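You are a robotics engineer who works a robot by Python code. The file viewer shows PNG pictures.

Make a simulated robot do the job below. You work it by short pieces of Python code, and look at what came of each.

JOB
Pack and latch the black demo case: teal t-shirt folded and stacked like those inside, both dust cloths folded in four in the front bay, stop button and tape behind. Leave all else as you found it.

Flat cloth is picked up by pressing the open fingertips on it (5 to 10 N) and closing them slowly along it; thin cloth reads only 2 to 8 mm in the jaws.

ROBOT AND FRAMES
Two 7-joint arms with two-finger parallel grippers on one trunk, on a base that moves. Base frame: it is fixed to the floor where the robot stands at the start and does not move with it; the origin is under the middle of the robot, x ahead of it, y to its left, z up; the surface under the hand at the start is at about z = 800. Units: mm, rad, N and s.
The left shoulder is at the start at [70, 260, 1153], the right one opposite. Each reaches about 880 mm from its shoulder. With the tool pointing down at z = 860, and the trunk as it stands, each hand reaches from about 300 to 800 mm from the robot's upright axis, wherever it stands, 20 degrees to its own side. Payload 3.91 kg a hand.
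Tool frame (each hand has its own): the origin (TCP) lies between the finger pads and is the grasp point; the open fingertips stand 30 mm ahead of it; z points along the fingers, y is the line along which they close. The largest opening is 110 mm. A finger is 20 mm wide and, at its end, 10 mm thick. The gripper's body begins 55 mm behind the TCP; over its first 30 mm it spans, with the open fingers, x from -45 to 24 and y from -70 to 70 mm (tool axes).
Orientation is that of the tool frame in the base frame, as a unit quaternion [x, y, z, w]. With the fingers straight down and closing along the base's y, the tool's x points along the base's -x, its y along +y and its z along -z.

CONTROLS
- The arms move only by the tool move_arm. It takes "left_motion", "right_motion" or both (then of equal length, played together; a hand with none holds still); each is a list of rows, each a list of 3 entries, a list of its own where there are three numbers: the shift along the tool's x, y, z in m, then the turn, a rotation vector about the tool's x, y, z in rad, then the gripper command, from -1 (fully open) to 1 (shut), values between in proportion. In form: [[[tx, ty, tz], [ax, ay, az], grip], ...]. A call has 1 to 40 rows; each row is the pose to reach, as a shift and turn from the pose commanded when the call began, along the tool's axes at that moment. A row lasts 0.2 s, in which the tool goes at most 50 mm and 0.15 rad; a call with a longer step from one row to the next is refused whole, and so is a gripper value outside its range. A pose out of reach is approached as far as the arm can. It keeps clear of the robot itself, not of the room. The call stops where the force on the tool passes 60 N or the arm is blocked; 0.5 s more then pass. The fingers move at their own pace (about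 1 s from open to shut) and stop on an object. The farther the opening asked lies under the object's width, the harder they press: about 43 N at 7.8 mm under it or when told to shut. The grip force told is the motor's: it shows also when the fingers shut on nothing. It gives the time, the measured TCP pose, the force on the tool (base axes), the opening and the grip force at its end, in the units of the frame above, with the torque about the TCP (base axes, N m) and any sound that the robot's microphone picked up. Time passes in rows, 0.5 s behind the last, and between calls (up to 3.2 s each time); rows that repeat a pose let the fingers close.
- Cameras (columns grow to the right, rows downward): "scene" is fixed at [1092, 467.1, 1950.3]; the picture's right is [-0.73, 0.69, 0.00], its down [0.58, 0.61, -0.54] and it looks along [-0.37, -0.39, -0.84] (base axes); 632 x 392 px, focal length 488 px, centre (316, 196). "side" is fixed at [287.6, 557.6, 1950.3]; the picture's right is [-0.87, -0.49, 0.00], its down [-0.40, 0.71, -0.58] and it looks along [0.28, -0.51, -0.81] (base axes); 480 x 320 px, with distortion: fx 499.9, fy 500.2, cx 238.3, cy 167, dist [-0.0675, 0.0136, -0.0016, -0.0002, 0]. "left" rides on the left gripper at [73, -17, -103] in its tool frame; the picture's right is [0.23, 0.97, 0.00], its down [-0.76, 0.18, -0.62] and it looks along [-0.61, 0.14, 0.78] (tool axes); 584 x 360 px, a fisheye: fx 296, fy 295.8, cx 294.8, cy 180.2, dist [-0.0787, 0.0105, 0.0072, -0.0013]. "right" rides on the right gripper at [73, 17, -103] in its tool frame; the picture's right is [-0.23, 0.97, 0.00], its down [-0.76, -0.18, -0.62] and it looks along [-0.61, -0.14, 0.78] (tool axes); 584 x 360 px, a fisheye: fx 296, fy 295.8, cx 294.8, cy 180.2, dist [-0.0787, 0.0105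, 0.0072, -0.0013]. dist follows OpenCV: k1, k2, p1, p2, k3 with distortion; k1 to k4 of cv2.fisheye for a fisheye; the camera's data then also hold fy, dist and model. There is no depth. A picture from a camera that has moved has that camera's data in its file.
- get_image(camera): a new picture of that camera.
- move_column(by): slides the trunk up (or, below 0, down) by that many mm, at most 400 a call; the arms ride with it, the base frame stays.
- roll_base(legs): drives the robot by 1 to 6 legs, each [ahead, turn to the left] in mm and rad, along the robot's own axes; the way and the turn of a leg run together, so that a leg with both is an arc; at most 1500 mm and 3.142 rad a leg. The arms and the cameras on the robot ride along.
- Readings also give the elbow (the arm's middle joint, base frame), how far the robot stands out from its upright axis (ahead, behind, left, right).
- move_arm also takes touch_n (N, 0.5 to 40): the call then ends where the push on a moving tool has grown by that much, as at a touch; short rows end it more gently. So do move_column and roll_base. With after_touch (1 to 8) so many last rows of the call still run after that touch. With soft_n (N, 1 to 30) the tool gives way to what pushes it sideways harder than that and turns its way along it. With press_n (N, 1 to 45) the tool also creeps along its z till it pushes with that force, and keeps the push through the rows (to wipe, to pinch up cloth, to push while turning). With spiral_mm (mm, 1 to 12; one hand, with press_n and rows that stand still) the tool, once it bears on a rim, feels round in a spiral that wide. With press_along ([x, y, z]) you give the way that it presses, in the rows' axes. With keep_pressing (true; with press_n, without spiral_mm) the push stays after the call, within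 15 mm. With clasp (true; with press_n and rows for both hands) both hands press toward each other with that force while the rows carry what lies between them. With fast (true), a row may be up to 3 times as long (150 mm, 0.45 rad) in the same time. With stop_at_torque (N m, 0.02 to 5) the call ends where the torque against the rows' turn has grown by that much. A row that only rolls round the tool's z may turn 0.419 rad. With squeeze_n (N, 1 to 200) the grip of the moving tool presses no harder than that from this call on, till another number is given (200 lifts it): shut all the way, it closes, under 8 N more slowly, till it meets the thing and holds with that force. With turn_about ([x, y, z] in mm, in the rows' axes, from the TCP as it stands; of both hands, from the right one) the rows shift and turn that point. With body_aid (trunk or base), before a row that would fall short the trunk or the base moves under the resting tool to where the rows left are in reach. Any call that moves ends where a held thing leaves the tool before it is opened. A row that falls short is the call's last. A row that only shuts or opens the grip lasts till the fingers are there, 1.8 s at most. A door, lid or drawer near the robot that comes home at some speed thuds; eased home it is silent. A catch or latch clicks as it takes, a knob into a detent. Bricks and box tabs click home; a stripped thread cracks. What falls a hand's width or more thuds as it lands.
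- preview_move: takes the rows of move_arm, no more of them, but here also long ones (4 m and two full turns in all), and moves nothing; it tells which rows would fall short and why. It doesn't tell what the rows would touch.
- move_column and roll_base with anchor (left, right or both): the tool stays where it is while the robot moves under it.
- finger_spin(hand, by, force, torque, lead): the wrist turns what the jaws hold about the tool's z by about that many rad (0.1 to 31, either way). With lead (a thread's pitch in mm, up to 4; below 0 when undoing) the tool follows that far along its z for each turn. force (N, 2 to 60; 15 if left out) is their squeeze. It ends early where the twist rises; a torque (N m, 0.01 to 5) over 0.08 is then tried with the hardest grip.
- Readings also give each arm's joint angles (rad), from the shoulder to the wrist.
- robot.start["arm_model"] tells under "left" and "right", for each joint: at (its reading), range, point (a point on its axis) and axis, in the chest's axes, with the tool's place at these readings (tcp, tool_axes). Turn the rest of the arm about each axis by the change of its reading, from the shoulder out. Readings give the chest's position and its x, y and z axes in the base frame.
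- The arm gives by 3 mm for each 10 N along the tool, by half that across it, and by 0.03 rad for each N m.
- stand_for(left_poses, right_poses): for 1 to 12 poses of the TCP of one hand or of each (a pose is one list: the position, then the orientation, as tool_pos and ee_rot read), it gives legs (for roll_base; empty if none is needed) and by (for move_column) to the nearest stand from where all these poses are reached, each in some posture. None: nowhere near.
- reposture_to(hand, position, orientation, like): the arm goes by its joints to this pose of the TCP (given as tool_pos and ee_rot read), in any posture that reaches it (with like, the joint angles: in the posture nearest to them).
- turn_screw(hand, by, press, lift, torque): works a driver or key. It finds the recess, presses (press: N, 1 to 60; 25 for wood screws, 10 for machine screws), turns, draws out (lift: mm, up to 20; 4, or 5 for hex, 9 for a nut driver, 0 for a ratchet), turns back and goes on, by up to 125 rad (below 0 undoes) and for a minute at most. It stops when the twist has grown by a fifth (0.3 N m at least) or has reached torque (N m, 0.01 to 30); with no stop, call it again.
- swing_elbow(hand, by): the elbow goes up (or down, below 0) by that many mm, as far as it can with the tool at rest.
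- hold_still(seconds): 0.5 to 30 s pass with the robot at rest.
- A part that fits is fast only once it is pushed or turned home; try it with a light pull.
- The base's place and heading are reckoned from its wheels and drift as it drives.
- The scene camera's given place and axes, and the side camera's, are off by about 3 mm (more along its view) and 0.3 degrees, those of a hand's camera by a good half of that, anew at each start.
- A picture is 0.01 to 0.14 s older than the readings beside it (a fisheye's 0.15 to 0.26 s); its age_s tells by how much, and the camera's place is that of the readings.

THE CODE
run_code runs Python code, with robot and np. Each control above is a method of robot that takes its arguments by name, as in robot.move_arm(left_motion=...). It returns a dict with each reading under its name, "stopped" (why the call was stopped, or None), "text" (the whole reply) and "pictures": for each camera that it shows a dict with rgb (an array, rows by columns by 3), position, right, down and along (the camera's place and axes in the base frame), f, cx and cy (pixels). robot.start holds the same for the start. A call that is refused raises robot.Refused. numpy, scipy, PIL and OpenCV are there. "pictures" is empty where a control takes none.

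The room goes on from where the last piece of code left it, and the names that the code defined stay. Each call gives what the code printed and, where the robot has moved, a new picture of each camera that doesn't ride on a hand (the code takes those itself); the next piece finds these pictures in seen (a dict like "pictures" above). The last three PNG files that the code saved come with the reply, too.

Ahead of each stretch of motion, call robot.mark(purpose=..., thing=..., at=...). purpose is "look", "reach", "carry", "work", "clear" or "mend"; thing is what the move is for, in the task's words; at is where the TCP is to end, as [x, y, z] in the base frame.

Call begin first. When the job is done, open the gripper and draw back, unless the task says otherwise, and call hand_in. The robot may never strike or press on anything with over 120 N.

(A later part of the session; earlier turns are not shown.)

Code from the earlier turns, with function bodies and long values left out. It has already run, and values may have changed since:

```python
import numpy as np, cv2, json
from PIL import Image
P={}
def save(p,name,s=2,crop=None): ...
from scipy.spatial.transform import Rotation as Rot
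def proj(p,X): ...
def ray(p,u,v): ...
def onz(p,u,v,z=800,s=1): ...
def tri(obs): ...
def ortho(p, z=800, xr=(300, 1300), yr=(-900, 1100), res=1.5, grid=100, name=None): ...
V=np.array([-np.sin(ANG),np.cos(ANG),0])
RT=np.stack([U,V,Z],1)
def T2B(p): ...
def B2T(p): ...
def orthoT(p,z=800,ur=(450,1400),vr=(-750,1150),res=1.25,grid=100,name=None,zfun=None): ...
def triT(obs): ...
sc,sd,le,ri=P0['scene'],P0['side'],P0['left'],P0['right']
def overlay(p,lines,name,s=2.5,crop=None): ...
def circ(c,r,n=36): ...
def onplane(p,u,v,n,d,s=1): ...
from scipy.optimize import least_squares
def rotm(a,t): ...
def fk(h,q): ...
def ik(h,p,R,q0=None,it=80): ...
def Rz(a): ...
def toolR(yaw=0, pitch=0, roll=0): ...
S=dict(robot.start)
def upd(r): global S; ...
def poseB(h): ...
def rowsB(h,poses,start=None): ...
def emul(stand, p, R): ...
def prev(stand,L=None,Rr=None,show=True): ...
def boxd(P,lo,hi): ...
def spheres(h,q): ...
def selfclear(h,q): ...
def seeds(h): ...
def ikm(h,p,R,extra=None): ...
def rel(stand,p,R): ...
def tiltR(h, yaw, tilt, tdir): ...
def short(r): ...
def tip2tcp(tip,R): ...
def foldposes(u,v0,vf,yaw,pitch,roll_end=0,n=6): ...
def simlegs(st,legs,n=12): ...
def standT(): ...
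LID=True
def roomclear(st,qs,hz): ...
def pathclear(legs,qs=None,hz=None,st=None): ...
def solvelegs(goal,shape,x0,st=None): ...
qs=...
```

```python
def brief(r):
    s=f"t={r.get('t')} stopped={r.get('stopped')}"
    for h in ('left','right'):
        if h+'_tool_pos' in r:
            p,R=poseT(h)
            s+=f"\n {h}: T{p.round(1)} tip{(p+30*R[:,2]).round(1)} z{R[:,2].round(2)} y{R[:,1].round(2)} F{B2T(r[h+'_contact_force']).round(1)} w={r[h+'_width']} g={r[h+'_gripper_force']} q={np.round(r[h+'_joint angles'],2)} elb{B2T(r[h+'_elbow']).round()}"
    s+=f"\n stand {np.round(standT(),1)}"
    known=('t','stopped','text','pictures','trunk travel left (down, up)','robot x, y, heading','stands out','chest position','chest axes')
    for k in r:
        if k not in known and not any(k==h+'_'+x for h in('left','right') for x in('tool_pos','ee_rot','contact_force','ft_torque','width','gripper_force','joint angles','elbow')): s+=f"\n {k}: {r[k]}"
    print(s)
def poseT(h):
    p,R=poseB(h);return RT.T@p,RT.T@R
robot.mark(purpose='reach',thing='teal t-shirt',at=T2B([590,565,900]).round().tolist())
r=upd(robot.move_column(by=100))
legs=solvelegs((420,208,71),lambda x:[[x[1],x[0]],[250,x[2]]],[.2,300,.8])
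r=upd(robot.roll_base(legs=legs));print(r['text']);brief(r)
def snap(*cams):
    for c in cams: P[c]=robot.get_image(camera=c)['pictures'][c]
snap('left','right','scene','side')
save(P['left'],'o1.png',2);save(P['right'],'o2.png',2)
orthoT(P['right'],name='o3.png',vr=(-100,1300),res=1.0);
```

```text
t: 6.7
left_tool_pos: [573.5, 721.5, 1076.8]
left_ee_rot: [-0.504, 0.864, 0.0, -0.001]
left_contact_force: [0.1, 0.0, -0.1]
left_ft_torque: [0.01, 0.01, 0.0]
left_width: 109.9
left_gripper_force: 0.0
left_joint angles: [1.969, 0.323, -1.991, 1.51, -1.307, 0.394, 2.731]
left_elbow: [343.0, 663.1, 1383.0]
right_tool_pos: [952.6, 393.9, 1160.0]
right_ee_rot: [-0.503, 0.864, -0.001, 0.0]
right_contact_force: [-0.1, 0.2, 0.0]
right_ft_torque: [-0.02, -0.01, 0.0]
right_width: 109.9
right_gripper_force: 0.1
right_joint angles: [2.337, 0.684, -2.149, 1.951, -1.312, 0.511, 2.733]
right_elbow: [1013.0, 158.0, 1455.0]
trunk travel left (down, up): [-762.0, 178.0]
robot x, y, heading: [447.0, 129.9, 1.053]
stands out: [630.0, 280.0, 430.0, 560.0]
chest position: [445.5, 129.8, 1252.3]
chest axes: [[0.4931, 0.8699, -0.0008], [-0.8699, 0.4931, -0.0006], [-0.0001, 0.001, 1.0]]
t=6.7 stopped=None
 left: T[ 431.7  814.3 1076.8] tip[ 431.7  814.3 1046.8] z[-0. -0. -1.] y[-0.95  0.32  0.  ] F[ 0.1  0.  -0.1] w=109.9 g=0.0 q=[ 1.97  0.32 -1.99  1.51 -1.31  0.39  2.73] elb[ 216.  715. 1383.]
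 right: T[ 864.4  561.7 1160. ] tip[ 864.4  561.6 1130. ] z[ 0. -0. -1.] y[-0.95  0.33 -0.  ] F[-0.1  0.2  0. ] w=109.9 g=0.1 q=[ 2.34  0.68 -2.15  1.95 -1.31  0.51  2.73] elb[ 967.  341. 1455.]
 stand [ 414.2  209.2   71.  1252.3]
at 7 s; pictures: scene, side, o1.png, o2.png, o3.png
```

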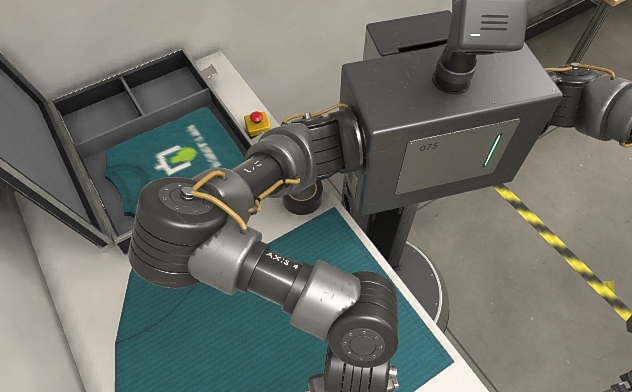

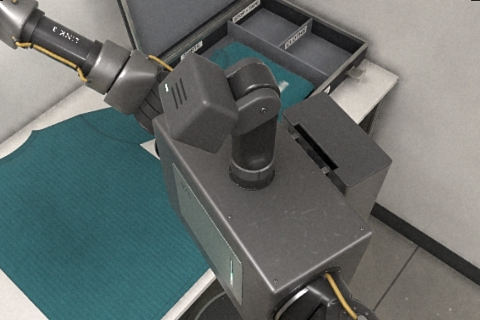

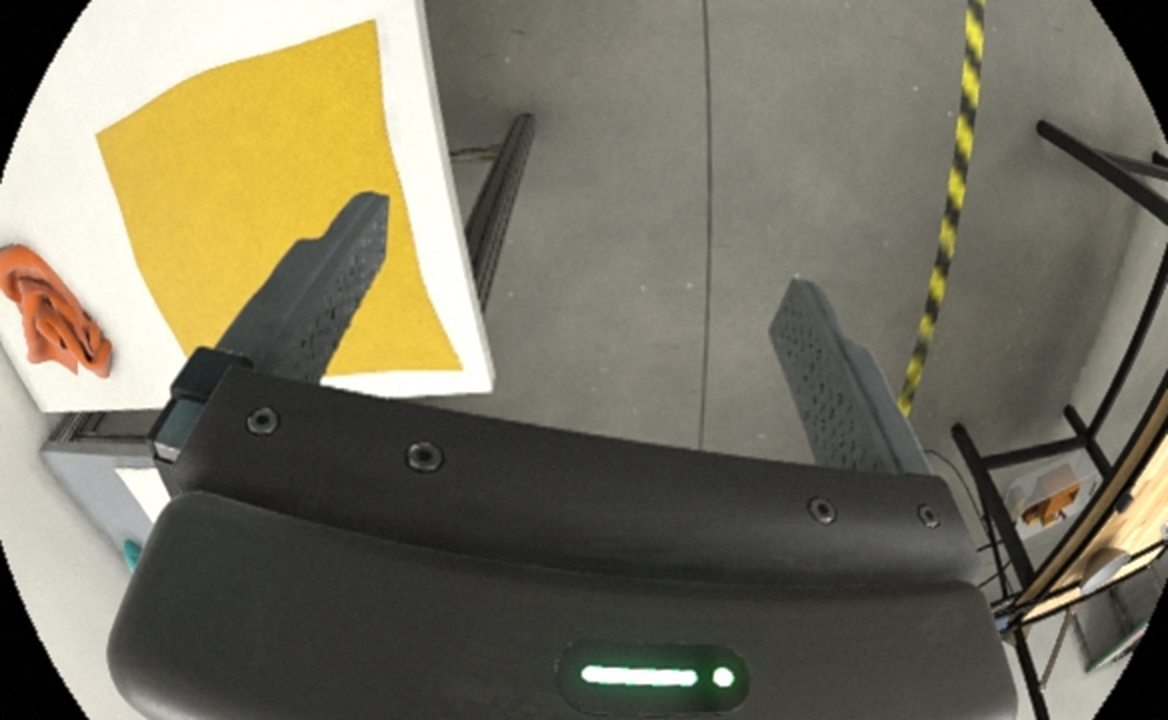

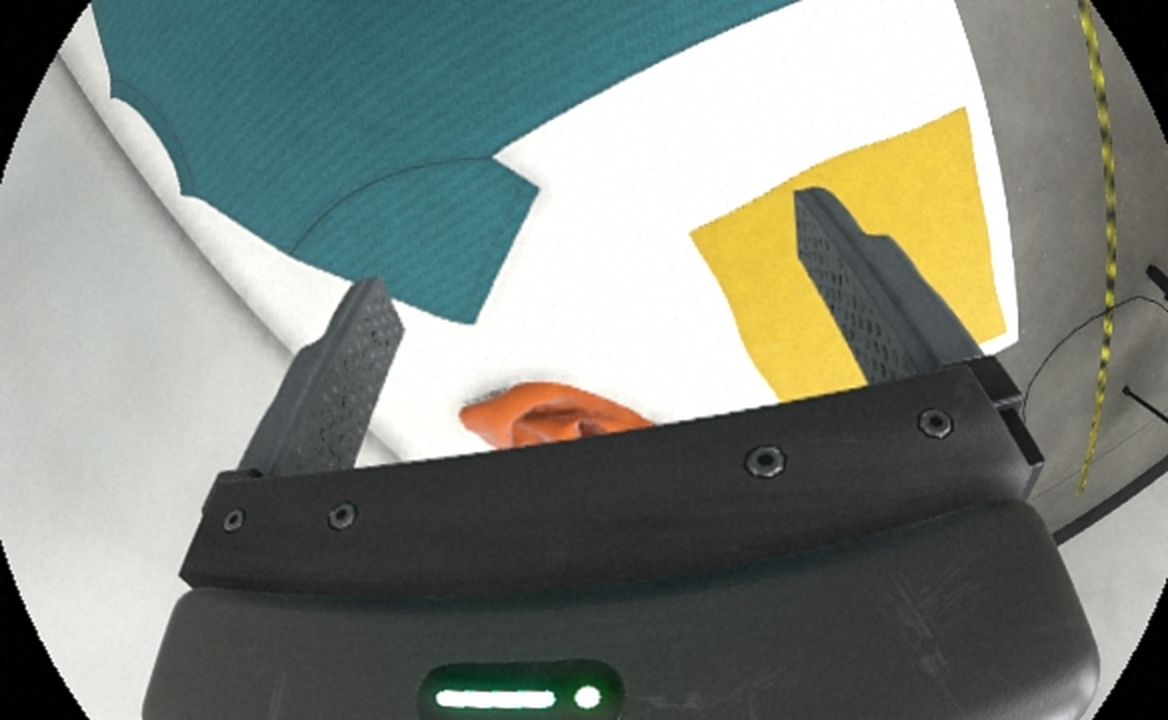

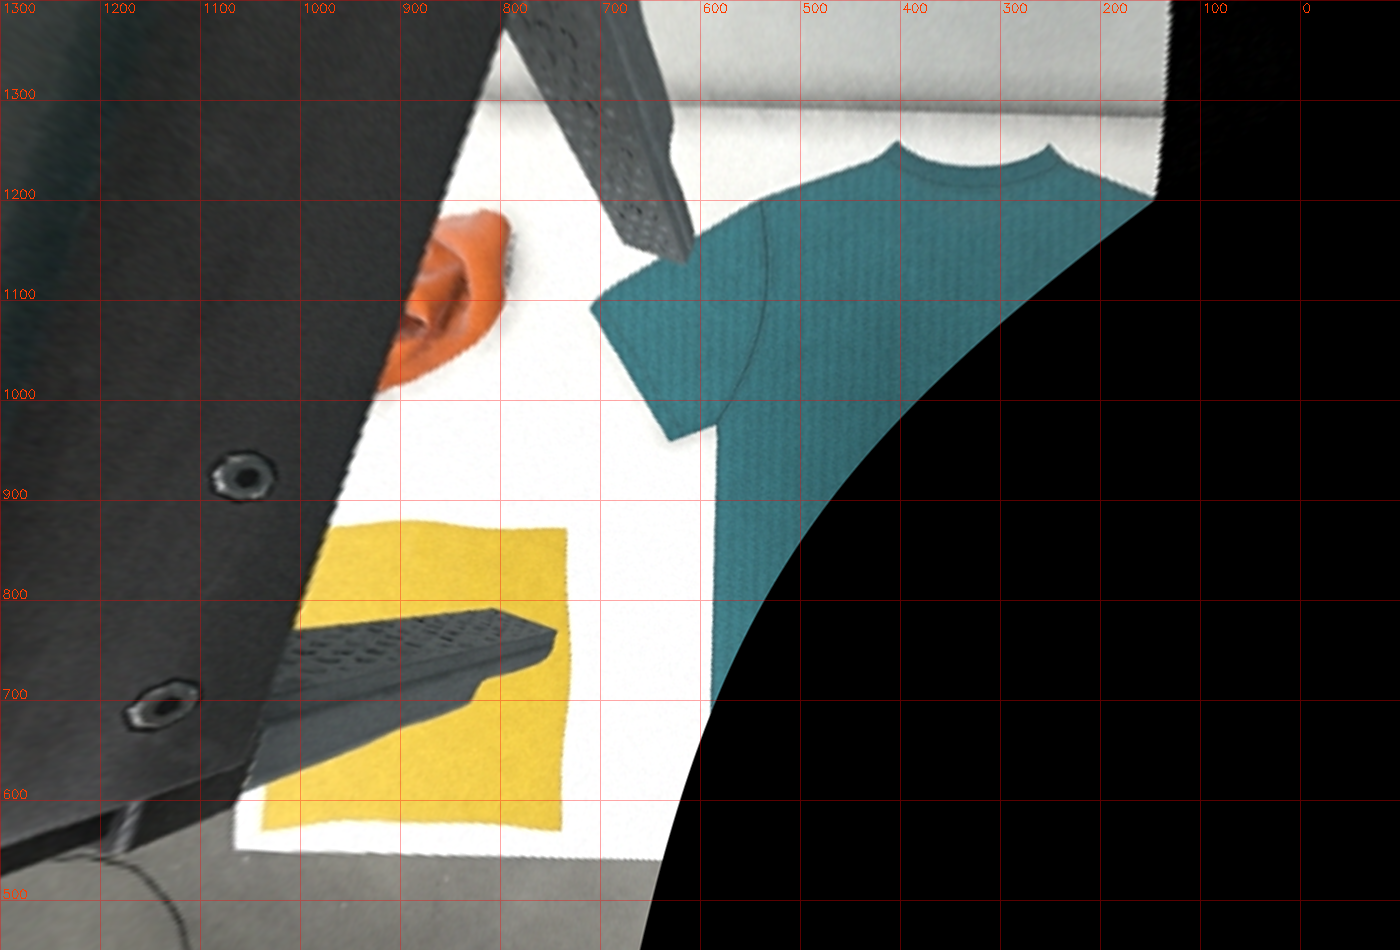

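```python
DR=np.eye(3);Dt=np.zeros(3)   # true table = DR @ reckoned table + Dt
def K2T(p): return DR@(RT.T@np.asarray(p,float))+Dt
def T2K(p): return RT@(DR.T@(np.asarray(p,float)-Dt))
def poseT(h):
    p,R=poseB(h);return K2T(p),DR@RT.T@R
def standT():
    c=K2T(S['chest position']);x=DR@RT.T@np.array(S['chest axes'][0]);return (c[0],c[1],np.degrees(np.arctan2(x[1],x[0])),c[2])
RAW={}
def fixcam(p):
    q=dict(p);M=RT@DR@RT.T
    q['position']=RT@K2T(p['position'])
    for k in('right','down','along'):q[k]=M@p[k]
    return q
def snap(*cams):
    for c in cams:
        p=robot.get_image(camera=c)['pictures'][c]
        if c in('left','right'): RAW[c]=p;P[c]=fixcam(p)
        else:P[c]=p
def pT(p,u,v,s=1,z=800): return B2T(onz(p,u,v,z,s))
def register(obs,show=True):
    # obs: (point as now mapped [u,v], true u or None, true v or None)
    global DR,Dt
    c=np.array(standT()[:2])
    def f(x):
        Q=Rz(x[2]/500)[:2,:2];e=[]
        for p,a,b in obs:
            q=Q@(np.array(p[:2])-c)+c+x[:2]
            if a is not None:e.append(q[0]-a)
            if b is not None:e.append(q[1]-b)
        return np.r_[e,x*.03]
    s=least_squares(f,np.zeros(3));x=s.x;Q=Rz(x[2]/500);c3=np.r_[c,0]
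    DR=Q@DR;Dt=Q@(Dt-c3)+c3+np.r_[x[:2],0]
    for h in RAW:P[h]=fixcam(RAW[h])
    if show:print('shift',x[:2].round(1),'deg',np.degrees(x[2]/500).round(2),'res',s.fun[:-3].round(1),'stand',np.round(standT(),1))
# true features from the start pictures
for nm,p,q,s in [('left: yellow FR',le,(1297,521),2.5),('left: yellow FL',le,(1396,587),2.5),('left: table FL',le,(1418,577),2.5),('left: hem L',le,(1204,451),2.5),('left hem R',le,(322,78),2.5),('left edge',le,(700,124),2.5),('left edge2',le,(1100,328),2.5)]:
    print(nm,pT(p,*q,s).round(1))
snap('left','right')
L_,R_=P['left'],P['right']
obs=[(pT(R_,110,98,2),1268,264),(pT(R_,181,194,2),1268,419),(pT(R_,493,156,2),978,591),(pT(R_,1017,342,2),540,None),(pT(R_,975,70,2),540,None),
(pT(L_,493,391,2),540,None),(pT(L_,420,40,2),540,None),(pT(R_,200,236,2),1299,None),(pT(R_,380,440,2),1299,None)]
for o in obs:print(o[0].round(1),o[1:])
register(obs)
orthoT(P['right'],name='o1.png',vr=(100,1200),res=.9);orthoT(P['left'],name='o2.png',vr=(100,1200),res=.9);
```

```text
left: yellow FR [568.2 738.9 800. ]
left: yellow FL [ 565.4 1017.5  800. ]
left: table FL [ 541.3 1051.5  800. ]
left: hem L [562.2 592.2 800. ]
left hem R [558.8 102.2 800. ]
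left edge [531.7 265.6 800. ]
left edge2 [534.2 470.5 800. ]
[1256.6  251.7  800. ] (1268, 264)
[1258.7  403.4  800. ] (1268, 419)
[974.1 584.7 800. ] (978, 591)
[ 552.6 1068.   800. ] (540, None)
[543.7 709.4 800. ] (540, None)
[ 542.  1065.1  800. ] (540, None)
[537.7 766.  800. ] (540, None)
[1276.7  452.7  800. ] (1299, None)
[1298.3  778.   800. ] (1299, None)
shift [17.1 -9.9] deg 1.64 res [  4.1   1.8   1.9  -1.4   2.2  -0.4   5.    6.4  -5.5  -1.2 -12.6  -0.2] stand [ 431.3  199.2   72.6 1252.3]
at 7 s; pictures: o1.png, o2.png
```

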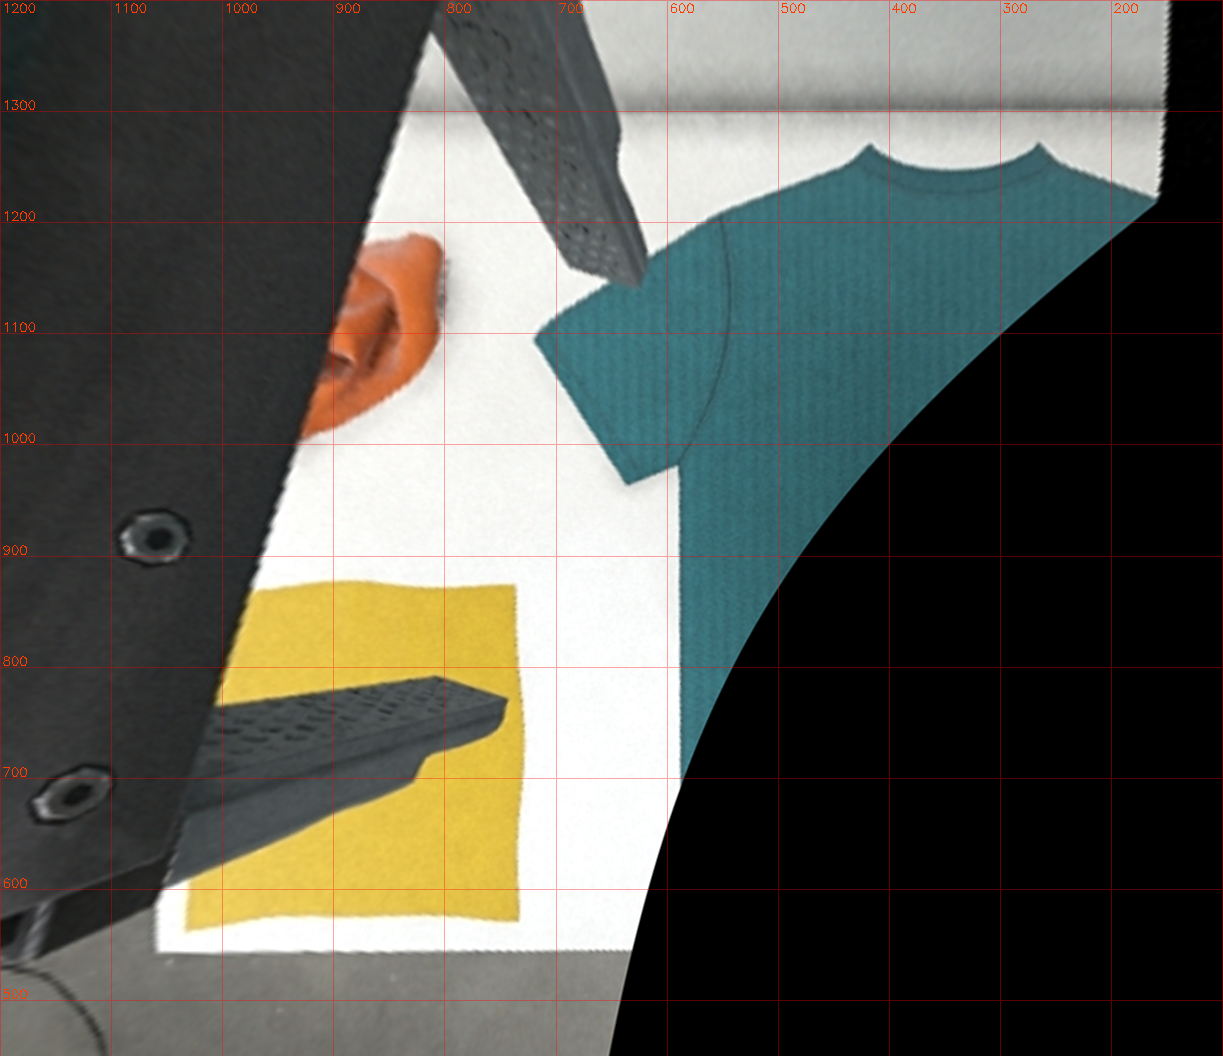

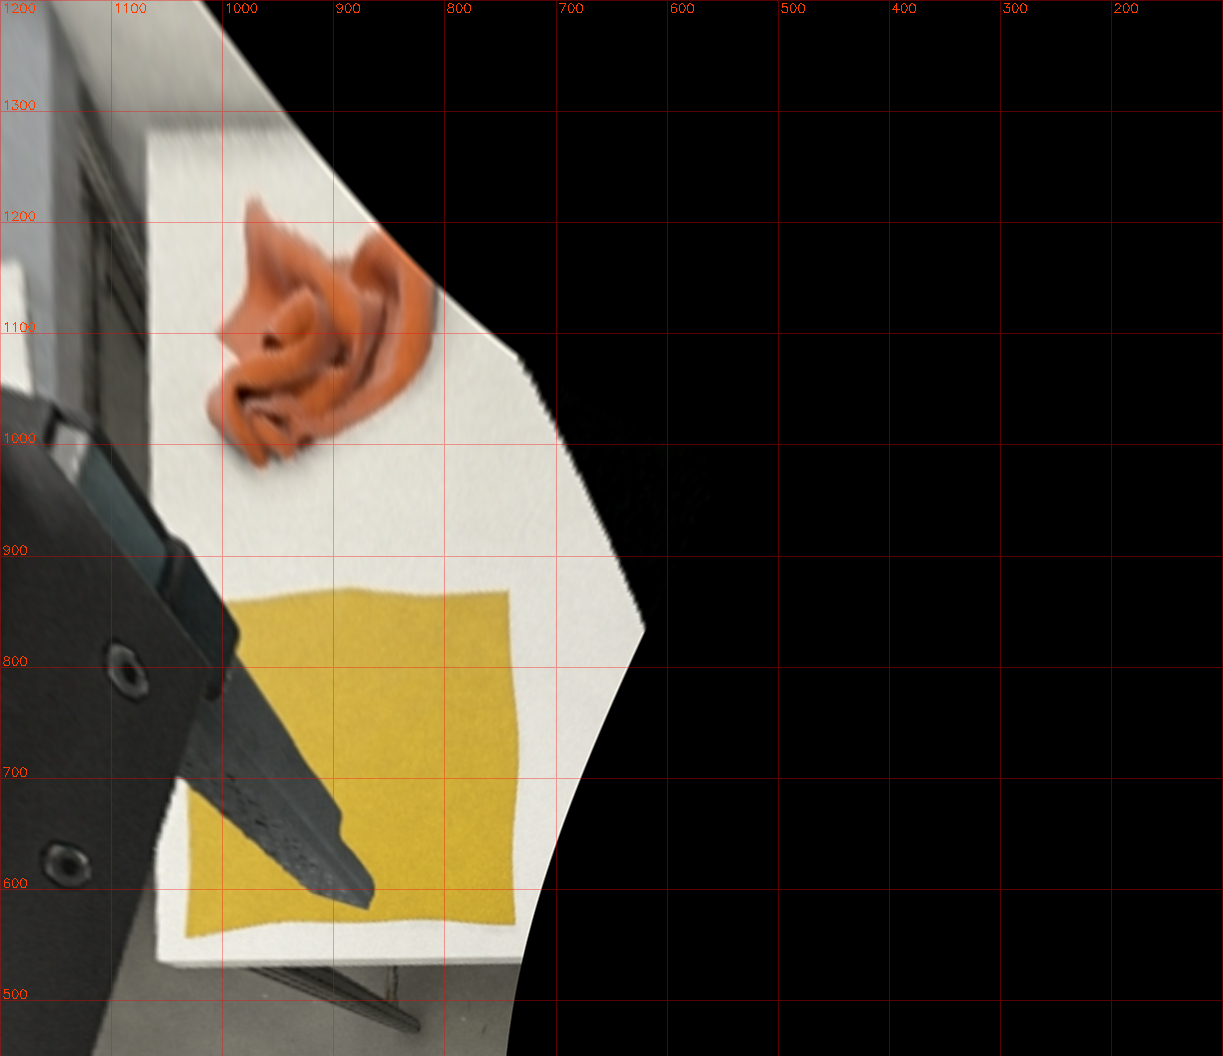

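```python
from scipy.interpolate import CubicSpline,PchipInterpolator
HS=('left','right')
GW={'left':110.,'right':110.}   # last commanded opening
def g_of(w): return float(np.clip(1-2*w/110.,-1,1))
def rowsT(h,seq):
    p0,Ra=poseT(h)
    return [[list(map(float,Ra.T@(np.asarray(p)-p0)/1000)),list(map(float,Rot.from_matrix(Ra.T@R).as_rotvec())),g_of(w)] for p,R,w in seq]
def dense(h,wps,start=None,m=200):
    # wps: list of (tip position, R or None, width or None[, time weight]); smooth curve through them
    p0,Ra=start[:2] if start else poseT(h)
    pts=[p0+30*Ra[:,2]];Rs=[Ra];ws=[start[2] if start else GW[h]];ts=[0]
    for w in wps:
        pts.append(np.array(w[0],float));Rs.append(Rs[-1] if w[1] is None else w[1]);ws.append(ws[-1] if w[2] is None else w[2])
        d=max(np.linalg.norm(pts[-1]-pts[-2]),333*Rot.from_matrix(Rs[-2].T@Rs[-1]).magnitude(),.5*abs(ws[-1]-ws[-2]),5)
        ts.append(ts[-1]+(w[3] if len(w)>3 else d))
    ts=np.array(ts)/ts[-1]
    from scipy.spatial.transform import Slerp
    fp=PchipInterpolator(ts,np.array(pts));fr=Slerp(ts,Rot.from_matrix(np.array(Rs)))
    def f(s):
        s=min(max(s,0),1);R=fr(s).as_matrix();return fp(s)-30*R[:,2],R,float(np.interp(s,ts,ws))
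    return f
def ease(n,k=2):
    v=np.minimum(1,np.minimum(np.arange(1,n+1),np.arange(n,0,-1))/(k+1.)) if k else np.ones(n)
    return np.cumsum(v)/v.sum()
def build(L=None,R=None,step=45,rstep=.14,k=1,nmin=1):
    fs={h:dense(h,w) for h,w in zip(HS,(L,R)) if w}
    for n in range(nmin,200):
        ss=ease(n,k);seqs={h:[f(s) for s in ss] for h,f in fs.items()};ok=True
        for h,f in fs.items():
            q=[f(0)]+seqs[h]
            for a,b in zip(q,q[1:]):
                if np.linalg.norm(a[0]-b[0])>step or Rot.from_matrix(a[1].T@b[1]).magnitude()>rstep:ok=False;break
        if ok:return seqs
def check(seqs):
    n=len(next(iter(seqs.values())));idx=sorted(set(np.linspace(0,n-1,min(n,40)).round().astype(int)))
    r=robot.preview_move(**{h+'_motion':rowsT(h,[s[i] for i in idx]) for h,s in seqs.items()})
    return r['text']
def play(seqs,force=False,quiet=False,**kw):
    if not force:
        t=check(seqs)
        if 'every row is in reach' not in t or 'short' in t: print('NOT RUN:',t);raise RuntimeError('preview')
    n=len(next(iter(seqs.values())));parts=int(np.ceil(n/40));m=int(np.ceil(n/parts))
    for i in range(0,n,m):
        r=upd(robot.move_arm(**{h+'_motion':rowsT(h,s[i:i+m]) for h,s in seqs.items()},**kw))
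        for h,s in seqs.items():GW[h]=s[i:i+m][-1][2]
        if r['stopped']:break
    if not quiet:brief(r)
    return r
def go(L=None,R=None,step=45,rstep=.14,k=1,nmin=1,dry=False,**kw):
    s=build(L,R,step,rstep,k,nmin)
    if dry: print(len(next(iter(s.values()))),check(s));return s
    return play(s,**kw)
def tipT(h):
    p,R=poseT(h);return p+30*R[:,2]
def mark(purpose,thing,at): robot.mark(purpose=purpose,thing=thing,at=[float(x) for x in T2K(at).round()])
Lw=[((560,600,900),toolR(10),44),((585,556,822),toolR(0),44)]
Rw=[((1060,665,900),toolR(172),56),((1085,672,822),toolR(180),56)]
go(Lw,Rw,dry=True)
mark('reach','teal t-shirt',(585,556,852))
go(Lw,Rw)
snap('left','right');save(P['left'],'o1.png',2);save(P['right'],'o2.png',2)
a=orthoT(P['left'],ur=(500,700),vr=(450,680),res=.4,grid=20);b=orthoT(P['right'],ur=(950,1150),vr=(560,790),res=.4,grid=20)
Image.fromarray(np.hstack([a,b])).save('o3.png')
```

```text
17 every row is in reach
t=10.9 stopped=None
 left: T[585.6 555.1 852.8] tip[585.6 555.3 822.8] z[-0.  0. -1.] y[-0.  1.  0.] F[-0.2  0.1  0. ] w=44.8 g=0.1 q=[ 1.56 -0.2  -2.08  1.71 -1.07 -0.08  2.2 ] elb[ 407.  671. 1234.]
 right: T[1085.   671.4  851.8] tip[1084.9  671.4  821.8] z[-0. -0. -1.] y[-0. -1.  0.] F[ 0.1  0.1 -0.1] w=55.1 g=0.1 q=[ 1.44  0.42 -2.34  0.46 -1.01  0.65 -0.02] elb[ 925.  475. 1185.]
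 stand [ 432.   198.4   72.6 1252.4]
 left joints allow a turn about the tool's z of: [5.411, -0.873]
 right joints allow a turn about the tool's z of: [3.142, -3.142]
at 11 s; pictures: scene, side, o1.png, o2.png, o3.png
```

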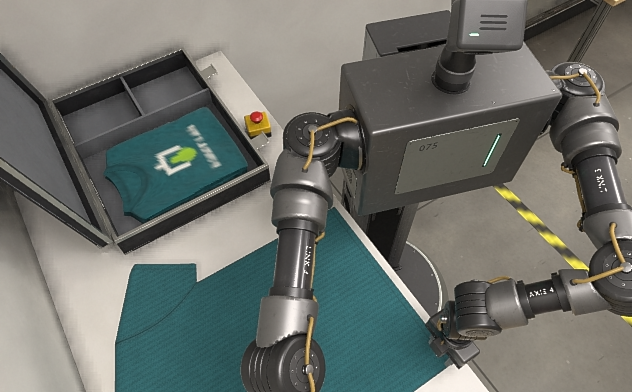

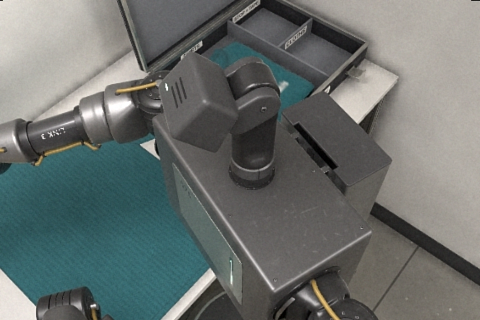

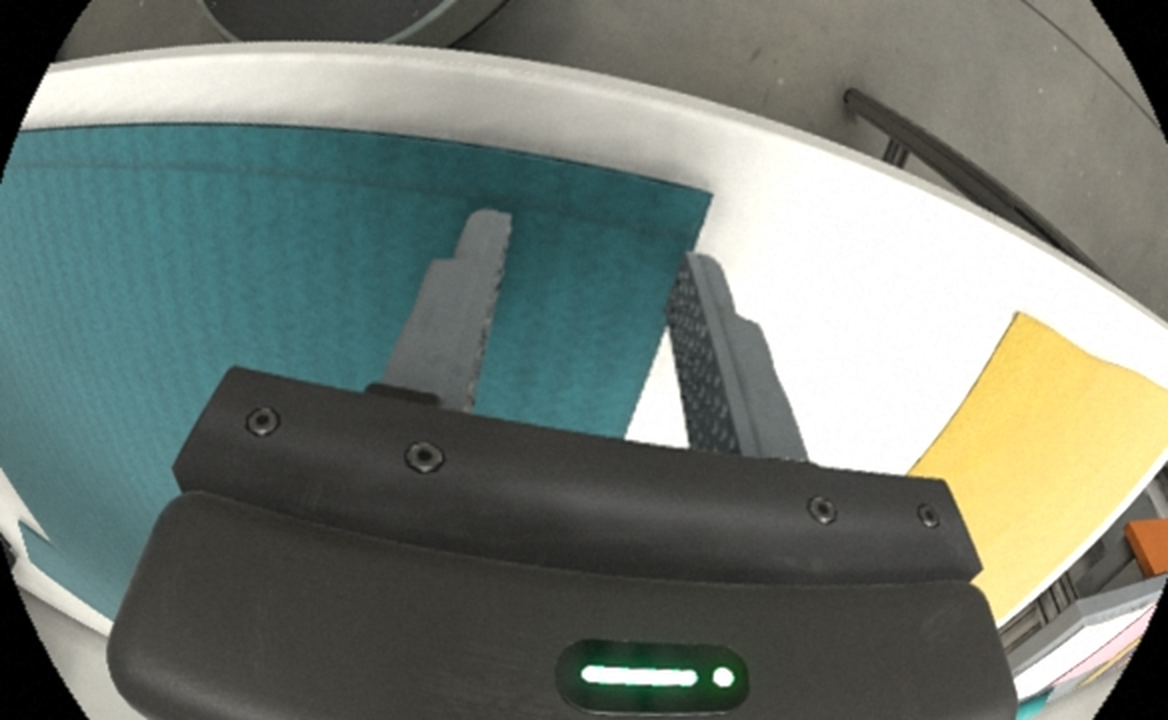

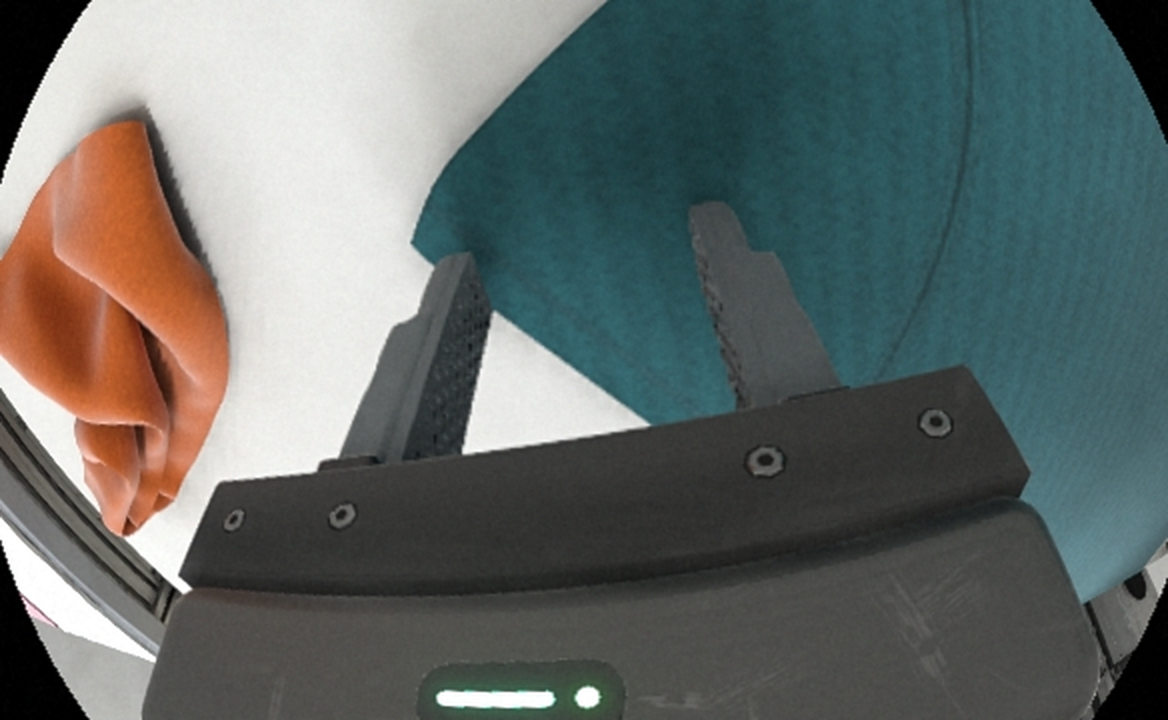

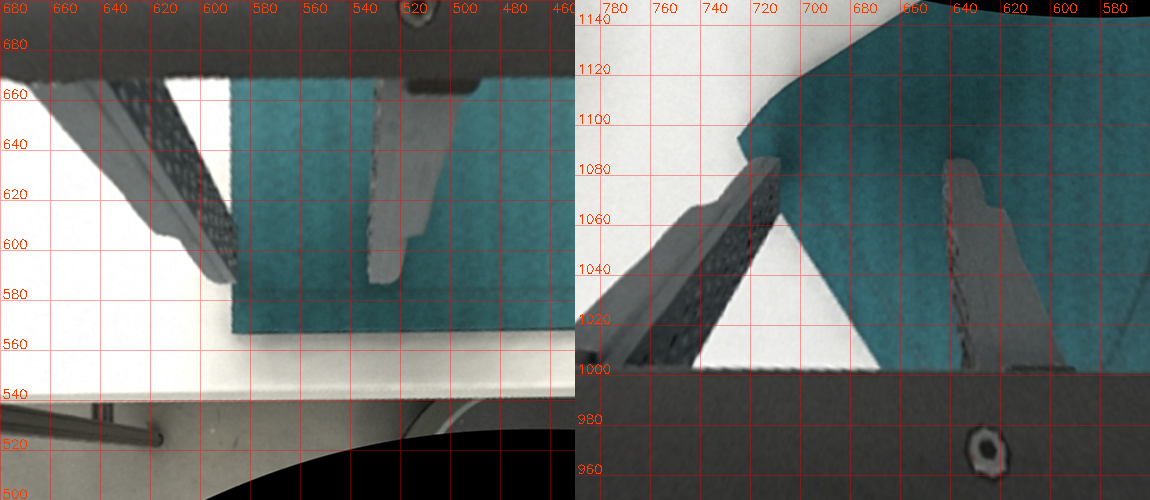

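```python
def hold(h,n,w=None,d=(0,0,0)):
    p,R=poseT(h);return [(p+np.array(d,float),R,GW[h] if w is None else w)]*n
mark('reach','teal t-shirt',(585,556,831))
s={'left':hold('left',1,d=(0,0,-6))+hold('left',7,d=(0,0,-11)),'right':hold('right',1,d=(3,5,-6))+hold('right',7,d=(5,8,-11))}
r=play(s,press_n=7)
```

```text
t=12.5 stopped=None
 left: T[585.4 554.5 832.3] tip[585.5 554.6 802.3] z[ 0.  0. -1.] y[-0.  1.  0.] F[-0.2 -0.2  3.2] w=41.9 g=0.5 q=[ 1.52 -0.21 -2.11  1.67 -1.05 -0.1   2.17] elb[ 409.  668. 1217.]
 right: T[1089.5  679.4  832.2] tip[1089.5  679.4  802.2] z[ 0.  0. -1.] y[-0. -1.  0.] F[ 0.4 -1.   4.9] w=55.1 g=0.0 q=[ 1.36  0.34 -2.58  0.3  -0.8   0.87  0.14] elb[ 903.  482. 1151.]
 stand [ 431.1  197.5   72.6 1252.5]
 left_mean force: [-0.03, -0.05, 1.25]
 right_mean force: [0.28, -0.36, 3.04]
 right hand out of reach, approached as far as the arm can: row 5 (row 5: joint 3 at its end (1 is at the shoulder); short by 0.0 mm and 0.0 rad)
 left joints allow a turn about the tool's z of: [5.236, -0.873]
 right joints allow a turn about the tool's z of: [0.349, -0.349]
at 13 s; pictures: scene, side
```

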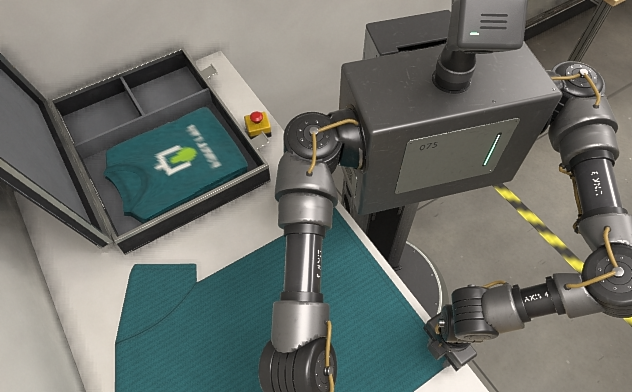

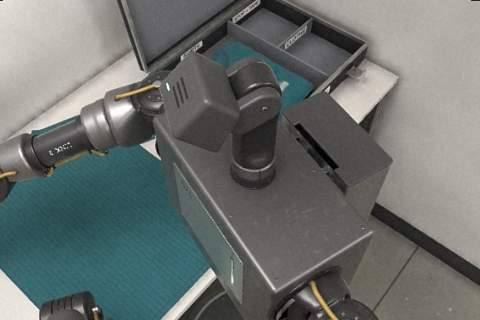

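```python
def pinchseq(h,shift_dir,n=10,pre=3,frac=.5,post=1):
    p,R=poseT(h);w0=GW[h];d=np.array(shift_dir,float)*w0*frac
    return [(p,R,w0)]*pre+[(p+d*k/n,R,w0*(1-k/n)) for k in range(1,n+1)]+[(p+d,R,0)]*post
mark('work','teal t-shirt',(585,534,831))
r=play({h:pinchseq(h,(0,-1,0),frac=.45) for h in HS},press_n=8)
snap('left','right');save(P['left'],'o1.png',2);save(P['right'],'o2.png',2)
```

```text
t=15.7 stopped=None
 left: T[585.4 536.1 832.2] tip[585.6 536.2 802.2] z[ 0.01  0.   -1.  ] y[-0.  1.  0.] F[0.2 2.  8.1] w=4.9 g=8.9 q=[ 1.5  -0.23 -2.1   1.7  -1.07 -0.13  2.22] elb[ 415.  663. 1213.]
 right: T[1088.8  655.5  832.1] tip[1088.7  655.6  802.1] z[-0.    0.01 -1.  ] y[ 0.   -1.   -0.01] F[0. 2. 8.] w=3.2 g=42.6 q=[ 1.4   0.47 -2.23  0.48 -1.02  0.55 -0.08] elb[ 935.  462. 1174.]
 stand [ 430.7  197.4   72.7 1252.5]
 left joints allow a turn about the tool's z of: [5.411, -0.873]
 right joints allow a turn about the tool's z of: [3.142, -3.142]
at 16 s; pictures: scene, side, o1.png, o2.png
```

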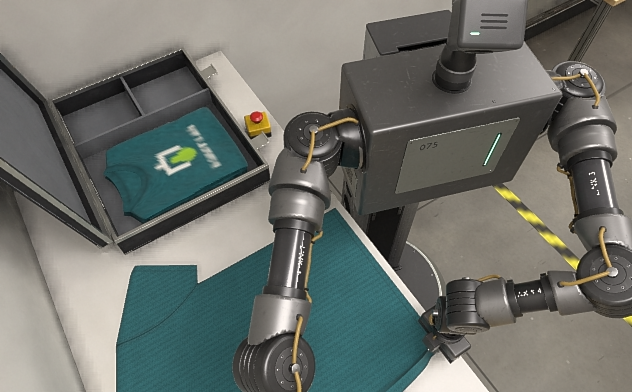

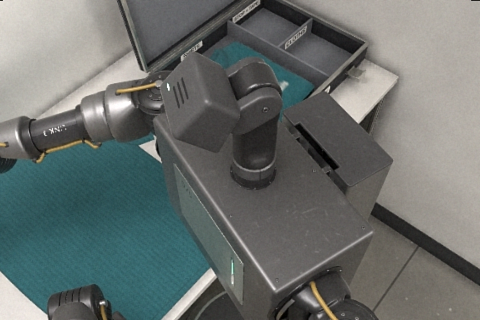

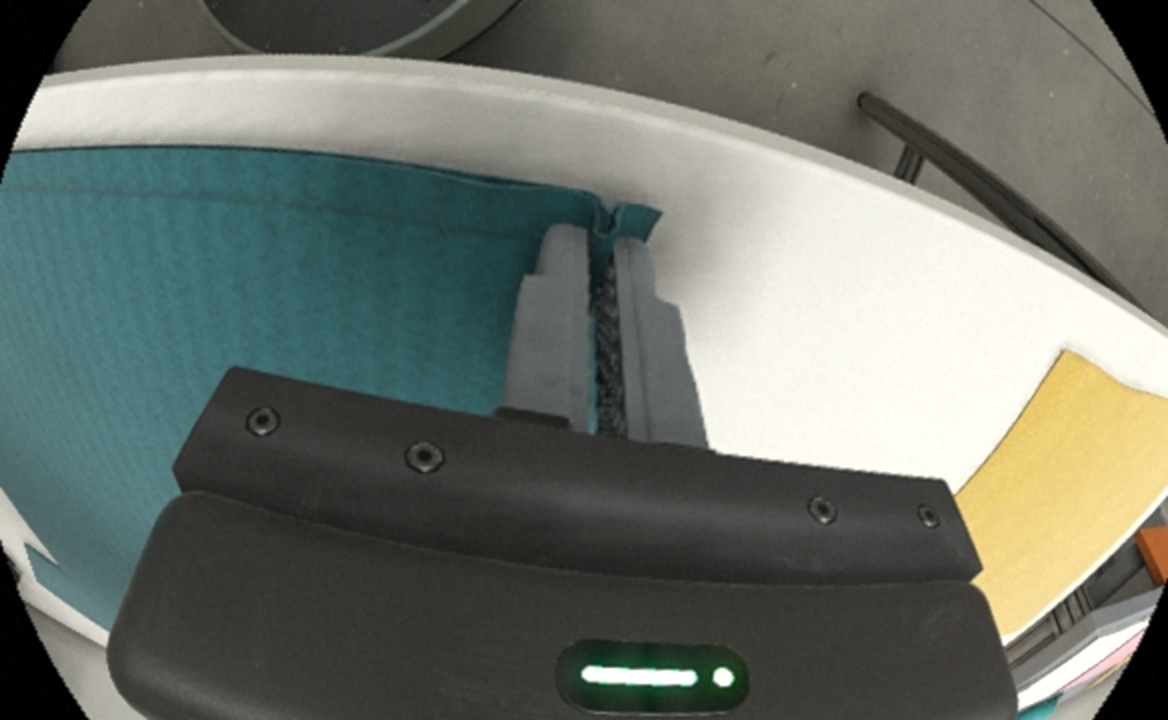

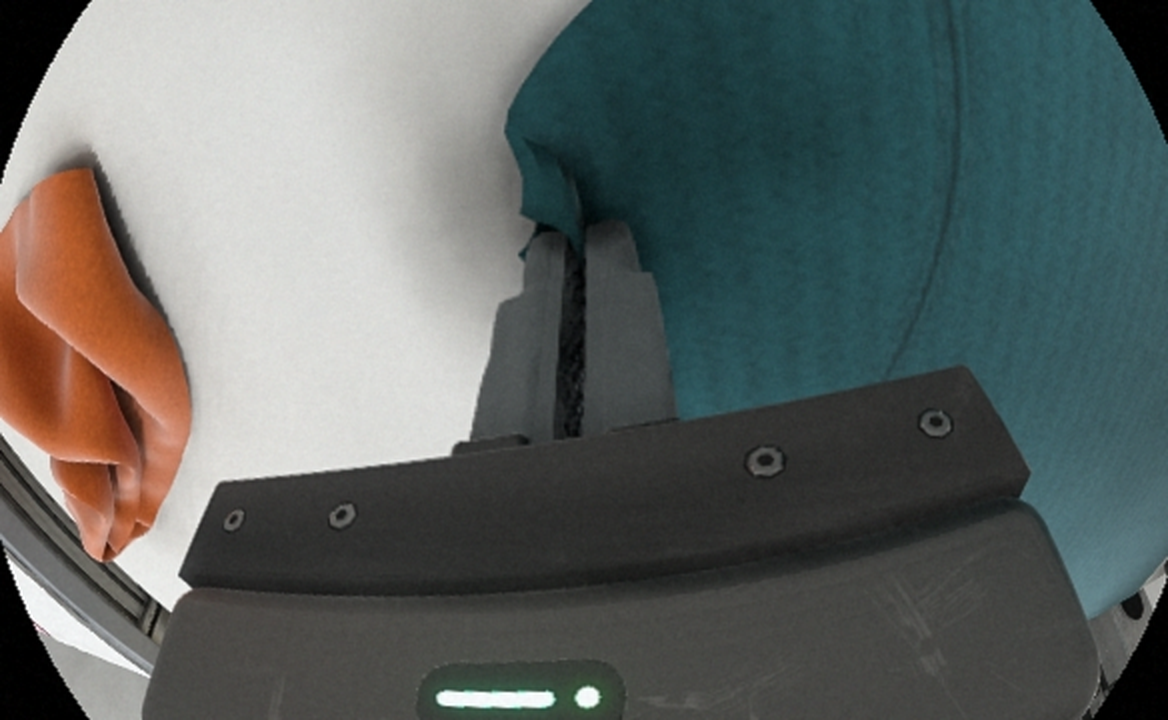

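```python
snap('left','right');save(P['left'],'o1.png',8,crop=(220,70,370,200));save(P['right'],'o2.png',8,crop=(220,30,370,160))
def arcw(h,vf,endtilt=0,pitch=0,zend=812,n=8,hs=.85,extra=0):
    t=tipT(h);_,R=poseT(h);r=t[1]-vf;out=[]
    for k in range(1,n+1):
        a=np.pi*k/n;f=k/n
        Rk=rotm([0,1,0],-np.radians(pitch*f))@rotm([1,0,0],np.radians(endtilt*f*np.sign(r)))@R
        out.append(((t[0],vf+(r+extra*f*np.sign(r))*np.cos(a),802+(zend-802)*f+hs*abs(r)*np.sin(a)),Rk,0,1))
    return out
for tl,pl,tr in [(0,0,40),(20,15,40),(30,25,45),(15,0,30)]:
    go(arcw('left',479,tl,pl),arcw('right',479,tr,10),dry=True,step=35)
```

```text
18 every row is in reach
18 left hand would fall short: row 12, 13, 14, 15, 16, 17, 18 (row 12: joint 2, 5 at its end (1 is at the shoulder); short by 9.0 mm and 0.017 rad; another posture of the arm reaches the last pose; with body_aid the robot looks for a place from which the rows are in reach)
18 left hand would fall short: row 10, 11, 12, 13, 14, 15, 16, 17, 18 (row 10: joint 2, 5 at its end (1 is at the shoulder); short by 6.0 mm and 0.017 rad; another posture of the arm reaches the last pose; with body_aid the robot looks for a place from which the rows are in reach)
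18 left hand would fall short: row 12, 13, 14, 15, 16, 17, 18 (row 12: joint 2, 5 at its end (1 is at the shoulder); short by 11.0 mm and 0.017 rad; the last pose is in reach with the trunk moved by 100.0 mm; with body_aid the robot looks for a place from which the rows are in reach)
at 16 s; pictures: scene, side, o1.png, o2.png
```

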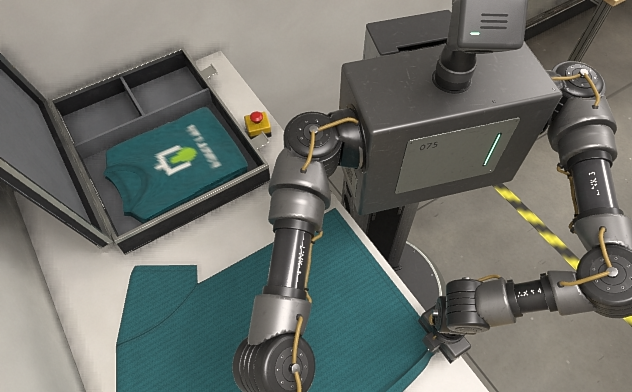

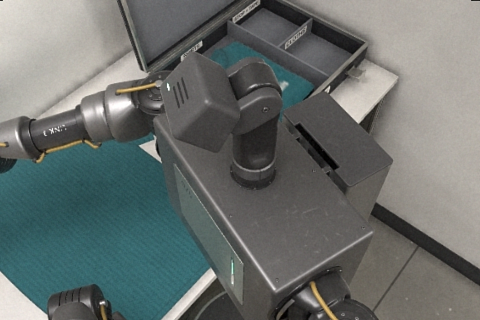

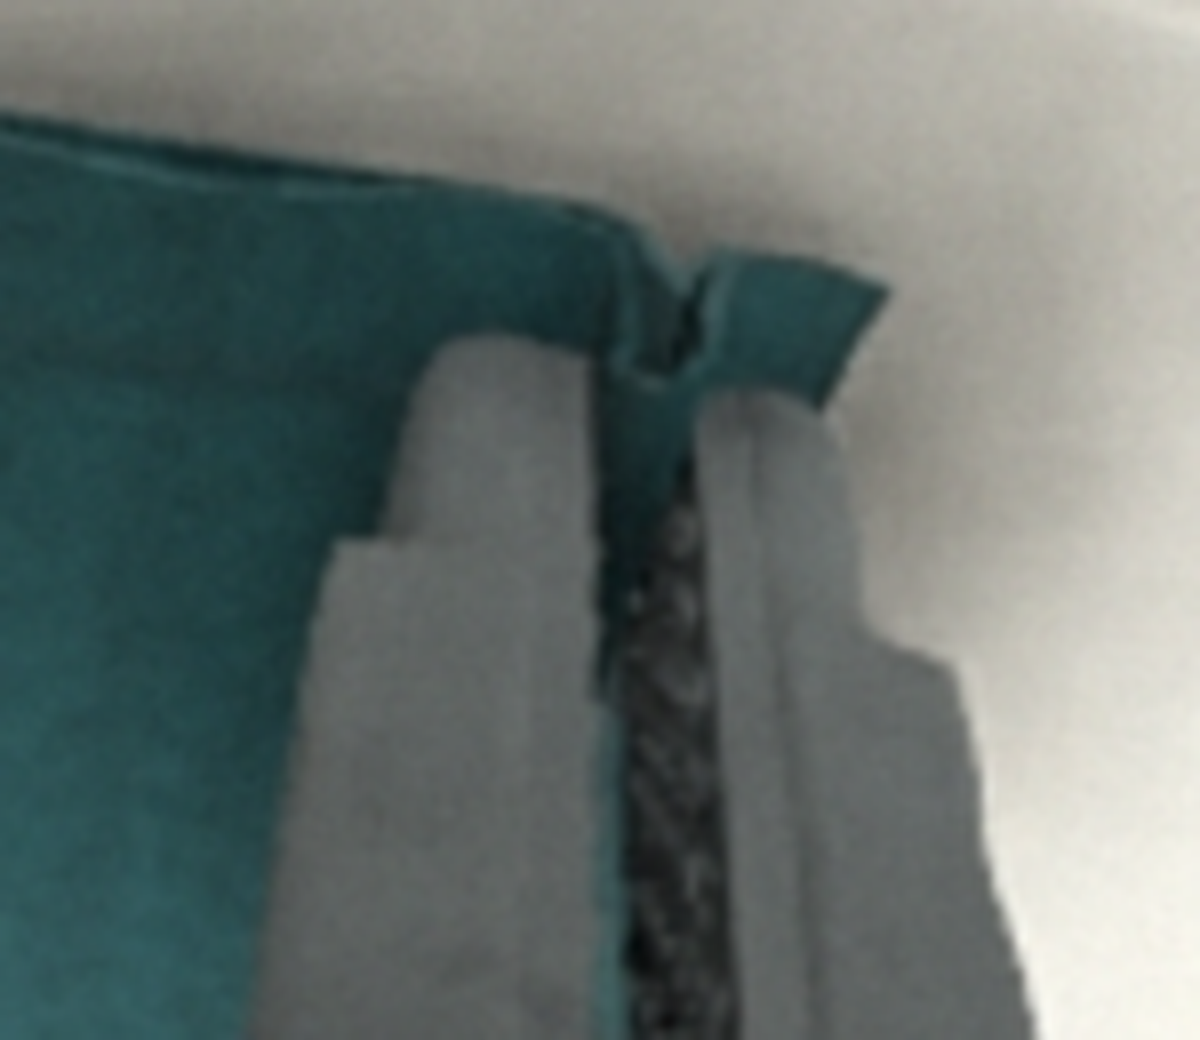

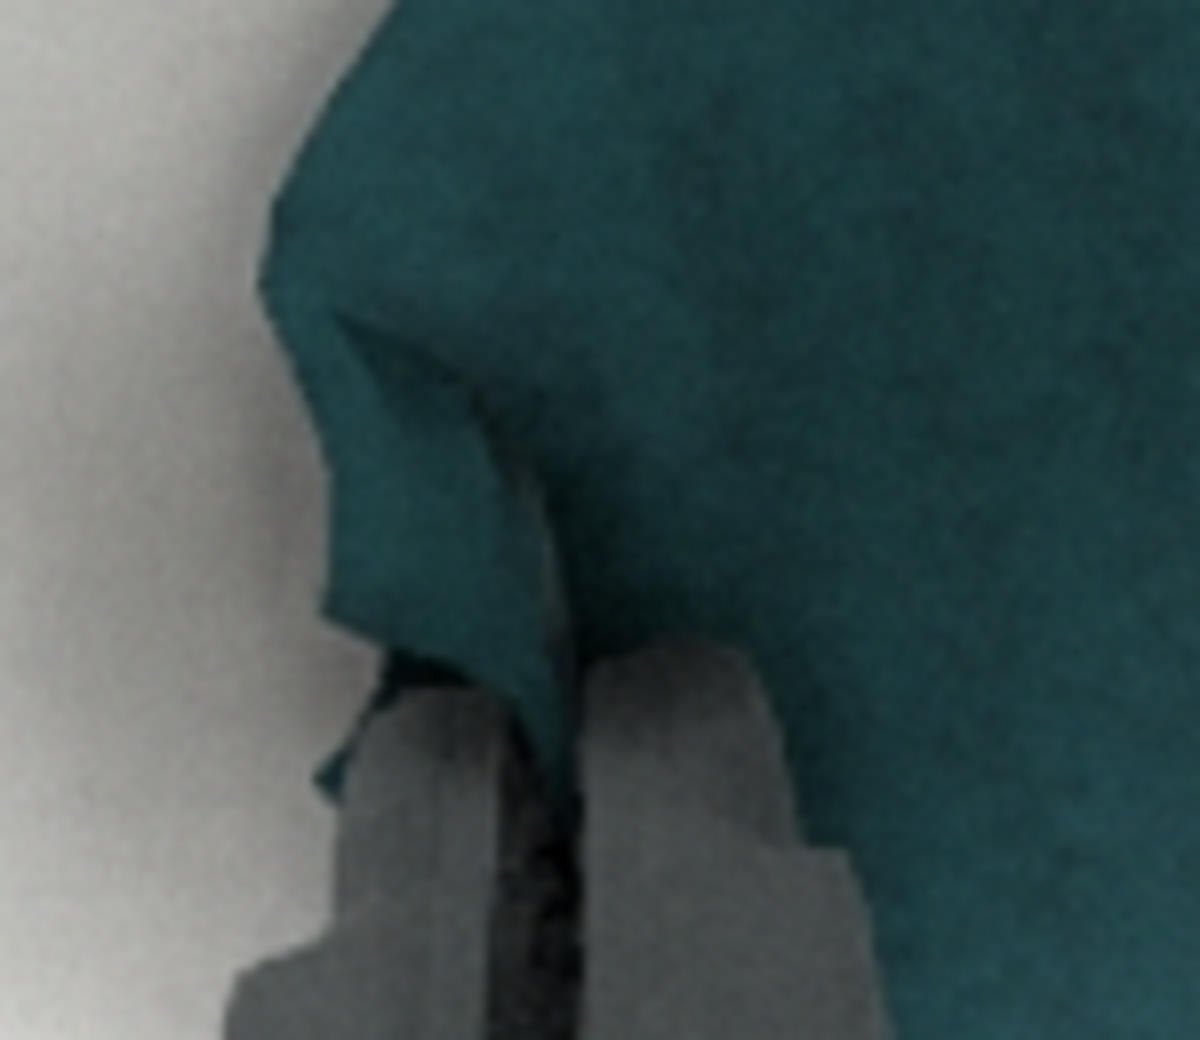

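```python
mark('work','teal t-shirt',(585,422,842))
go(arcw('left',479,0,0),arcw('right',479,35,10),step=35)
snap('left','right','scene','side');save(P['left'],'o1.png',2);save(P['right'],'o2.png',2)
def both(name,z=803,ur=(500,1320),vr=(-60,760),res=1.1,cams=('scene','side'),grid=50):
    Image.fromarray(np.hstack([orthoT(P[c],z=z,ur=ur,vr=vr,res=res,grid=grid) for c in cams])).save(name)
both('o3.png')
```

```text
t=19.8 stopped=None
 left: T[585.8 421.  839.4] tip[585.9 421.  809.4] z[ 0.  0. -1.] y[-0.  1.  0.] F[ 0.3 -0.6  1.3] w=4.9 g=8.5 q=[ 1.42 -0.4  -2.02  1.86 -1.23 -0.24  2.55] elb[ 464.  614. 1188.]
 right: T[1084.9  283.2  834.6] tip[1089.1  300.5  810.4] z[ 0.14  0.58 -0.81] y[ 0.1  -0.82 -0.57] F[-0.8  0.6  2.5] w=3.2 g=43.3 q=[ 1.93  2.1  -2.5   1.93 -0.42 -0.16 -0.72] elb[ 951.  -66. 1167.]
 stand [ 431.4  198.2   72.6 1251.7]
 left joints allow a turn about the tool's z of: [5.411, -0.524]
 right joints allow a turn about the tool's z of: [3.84, -2.443]
at 20 s; pictures: scene, side, o1.png, o2.png, o3.png
```

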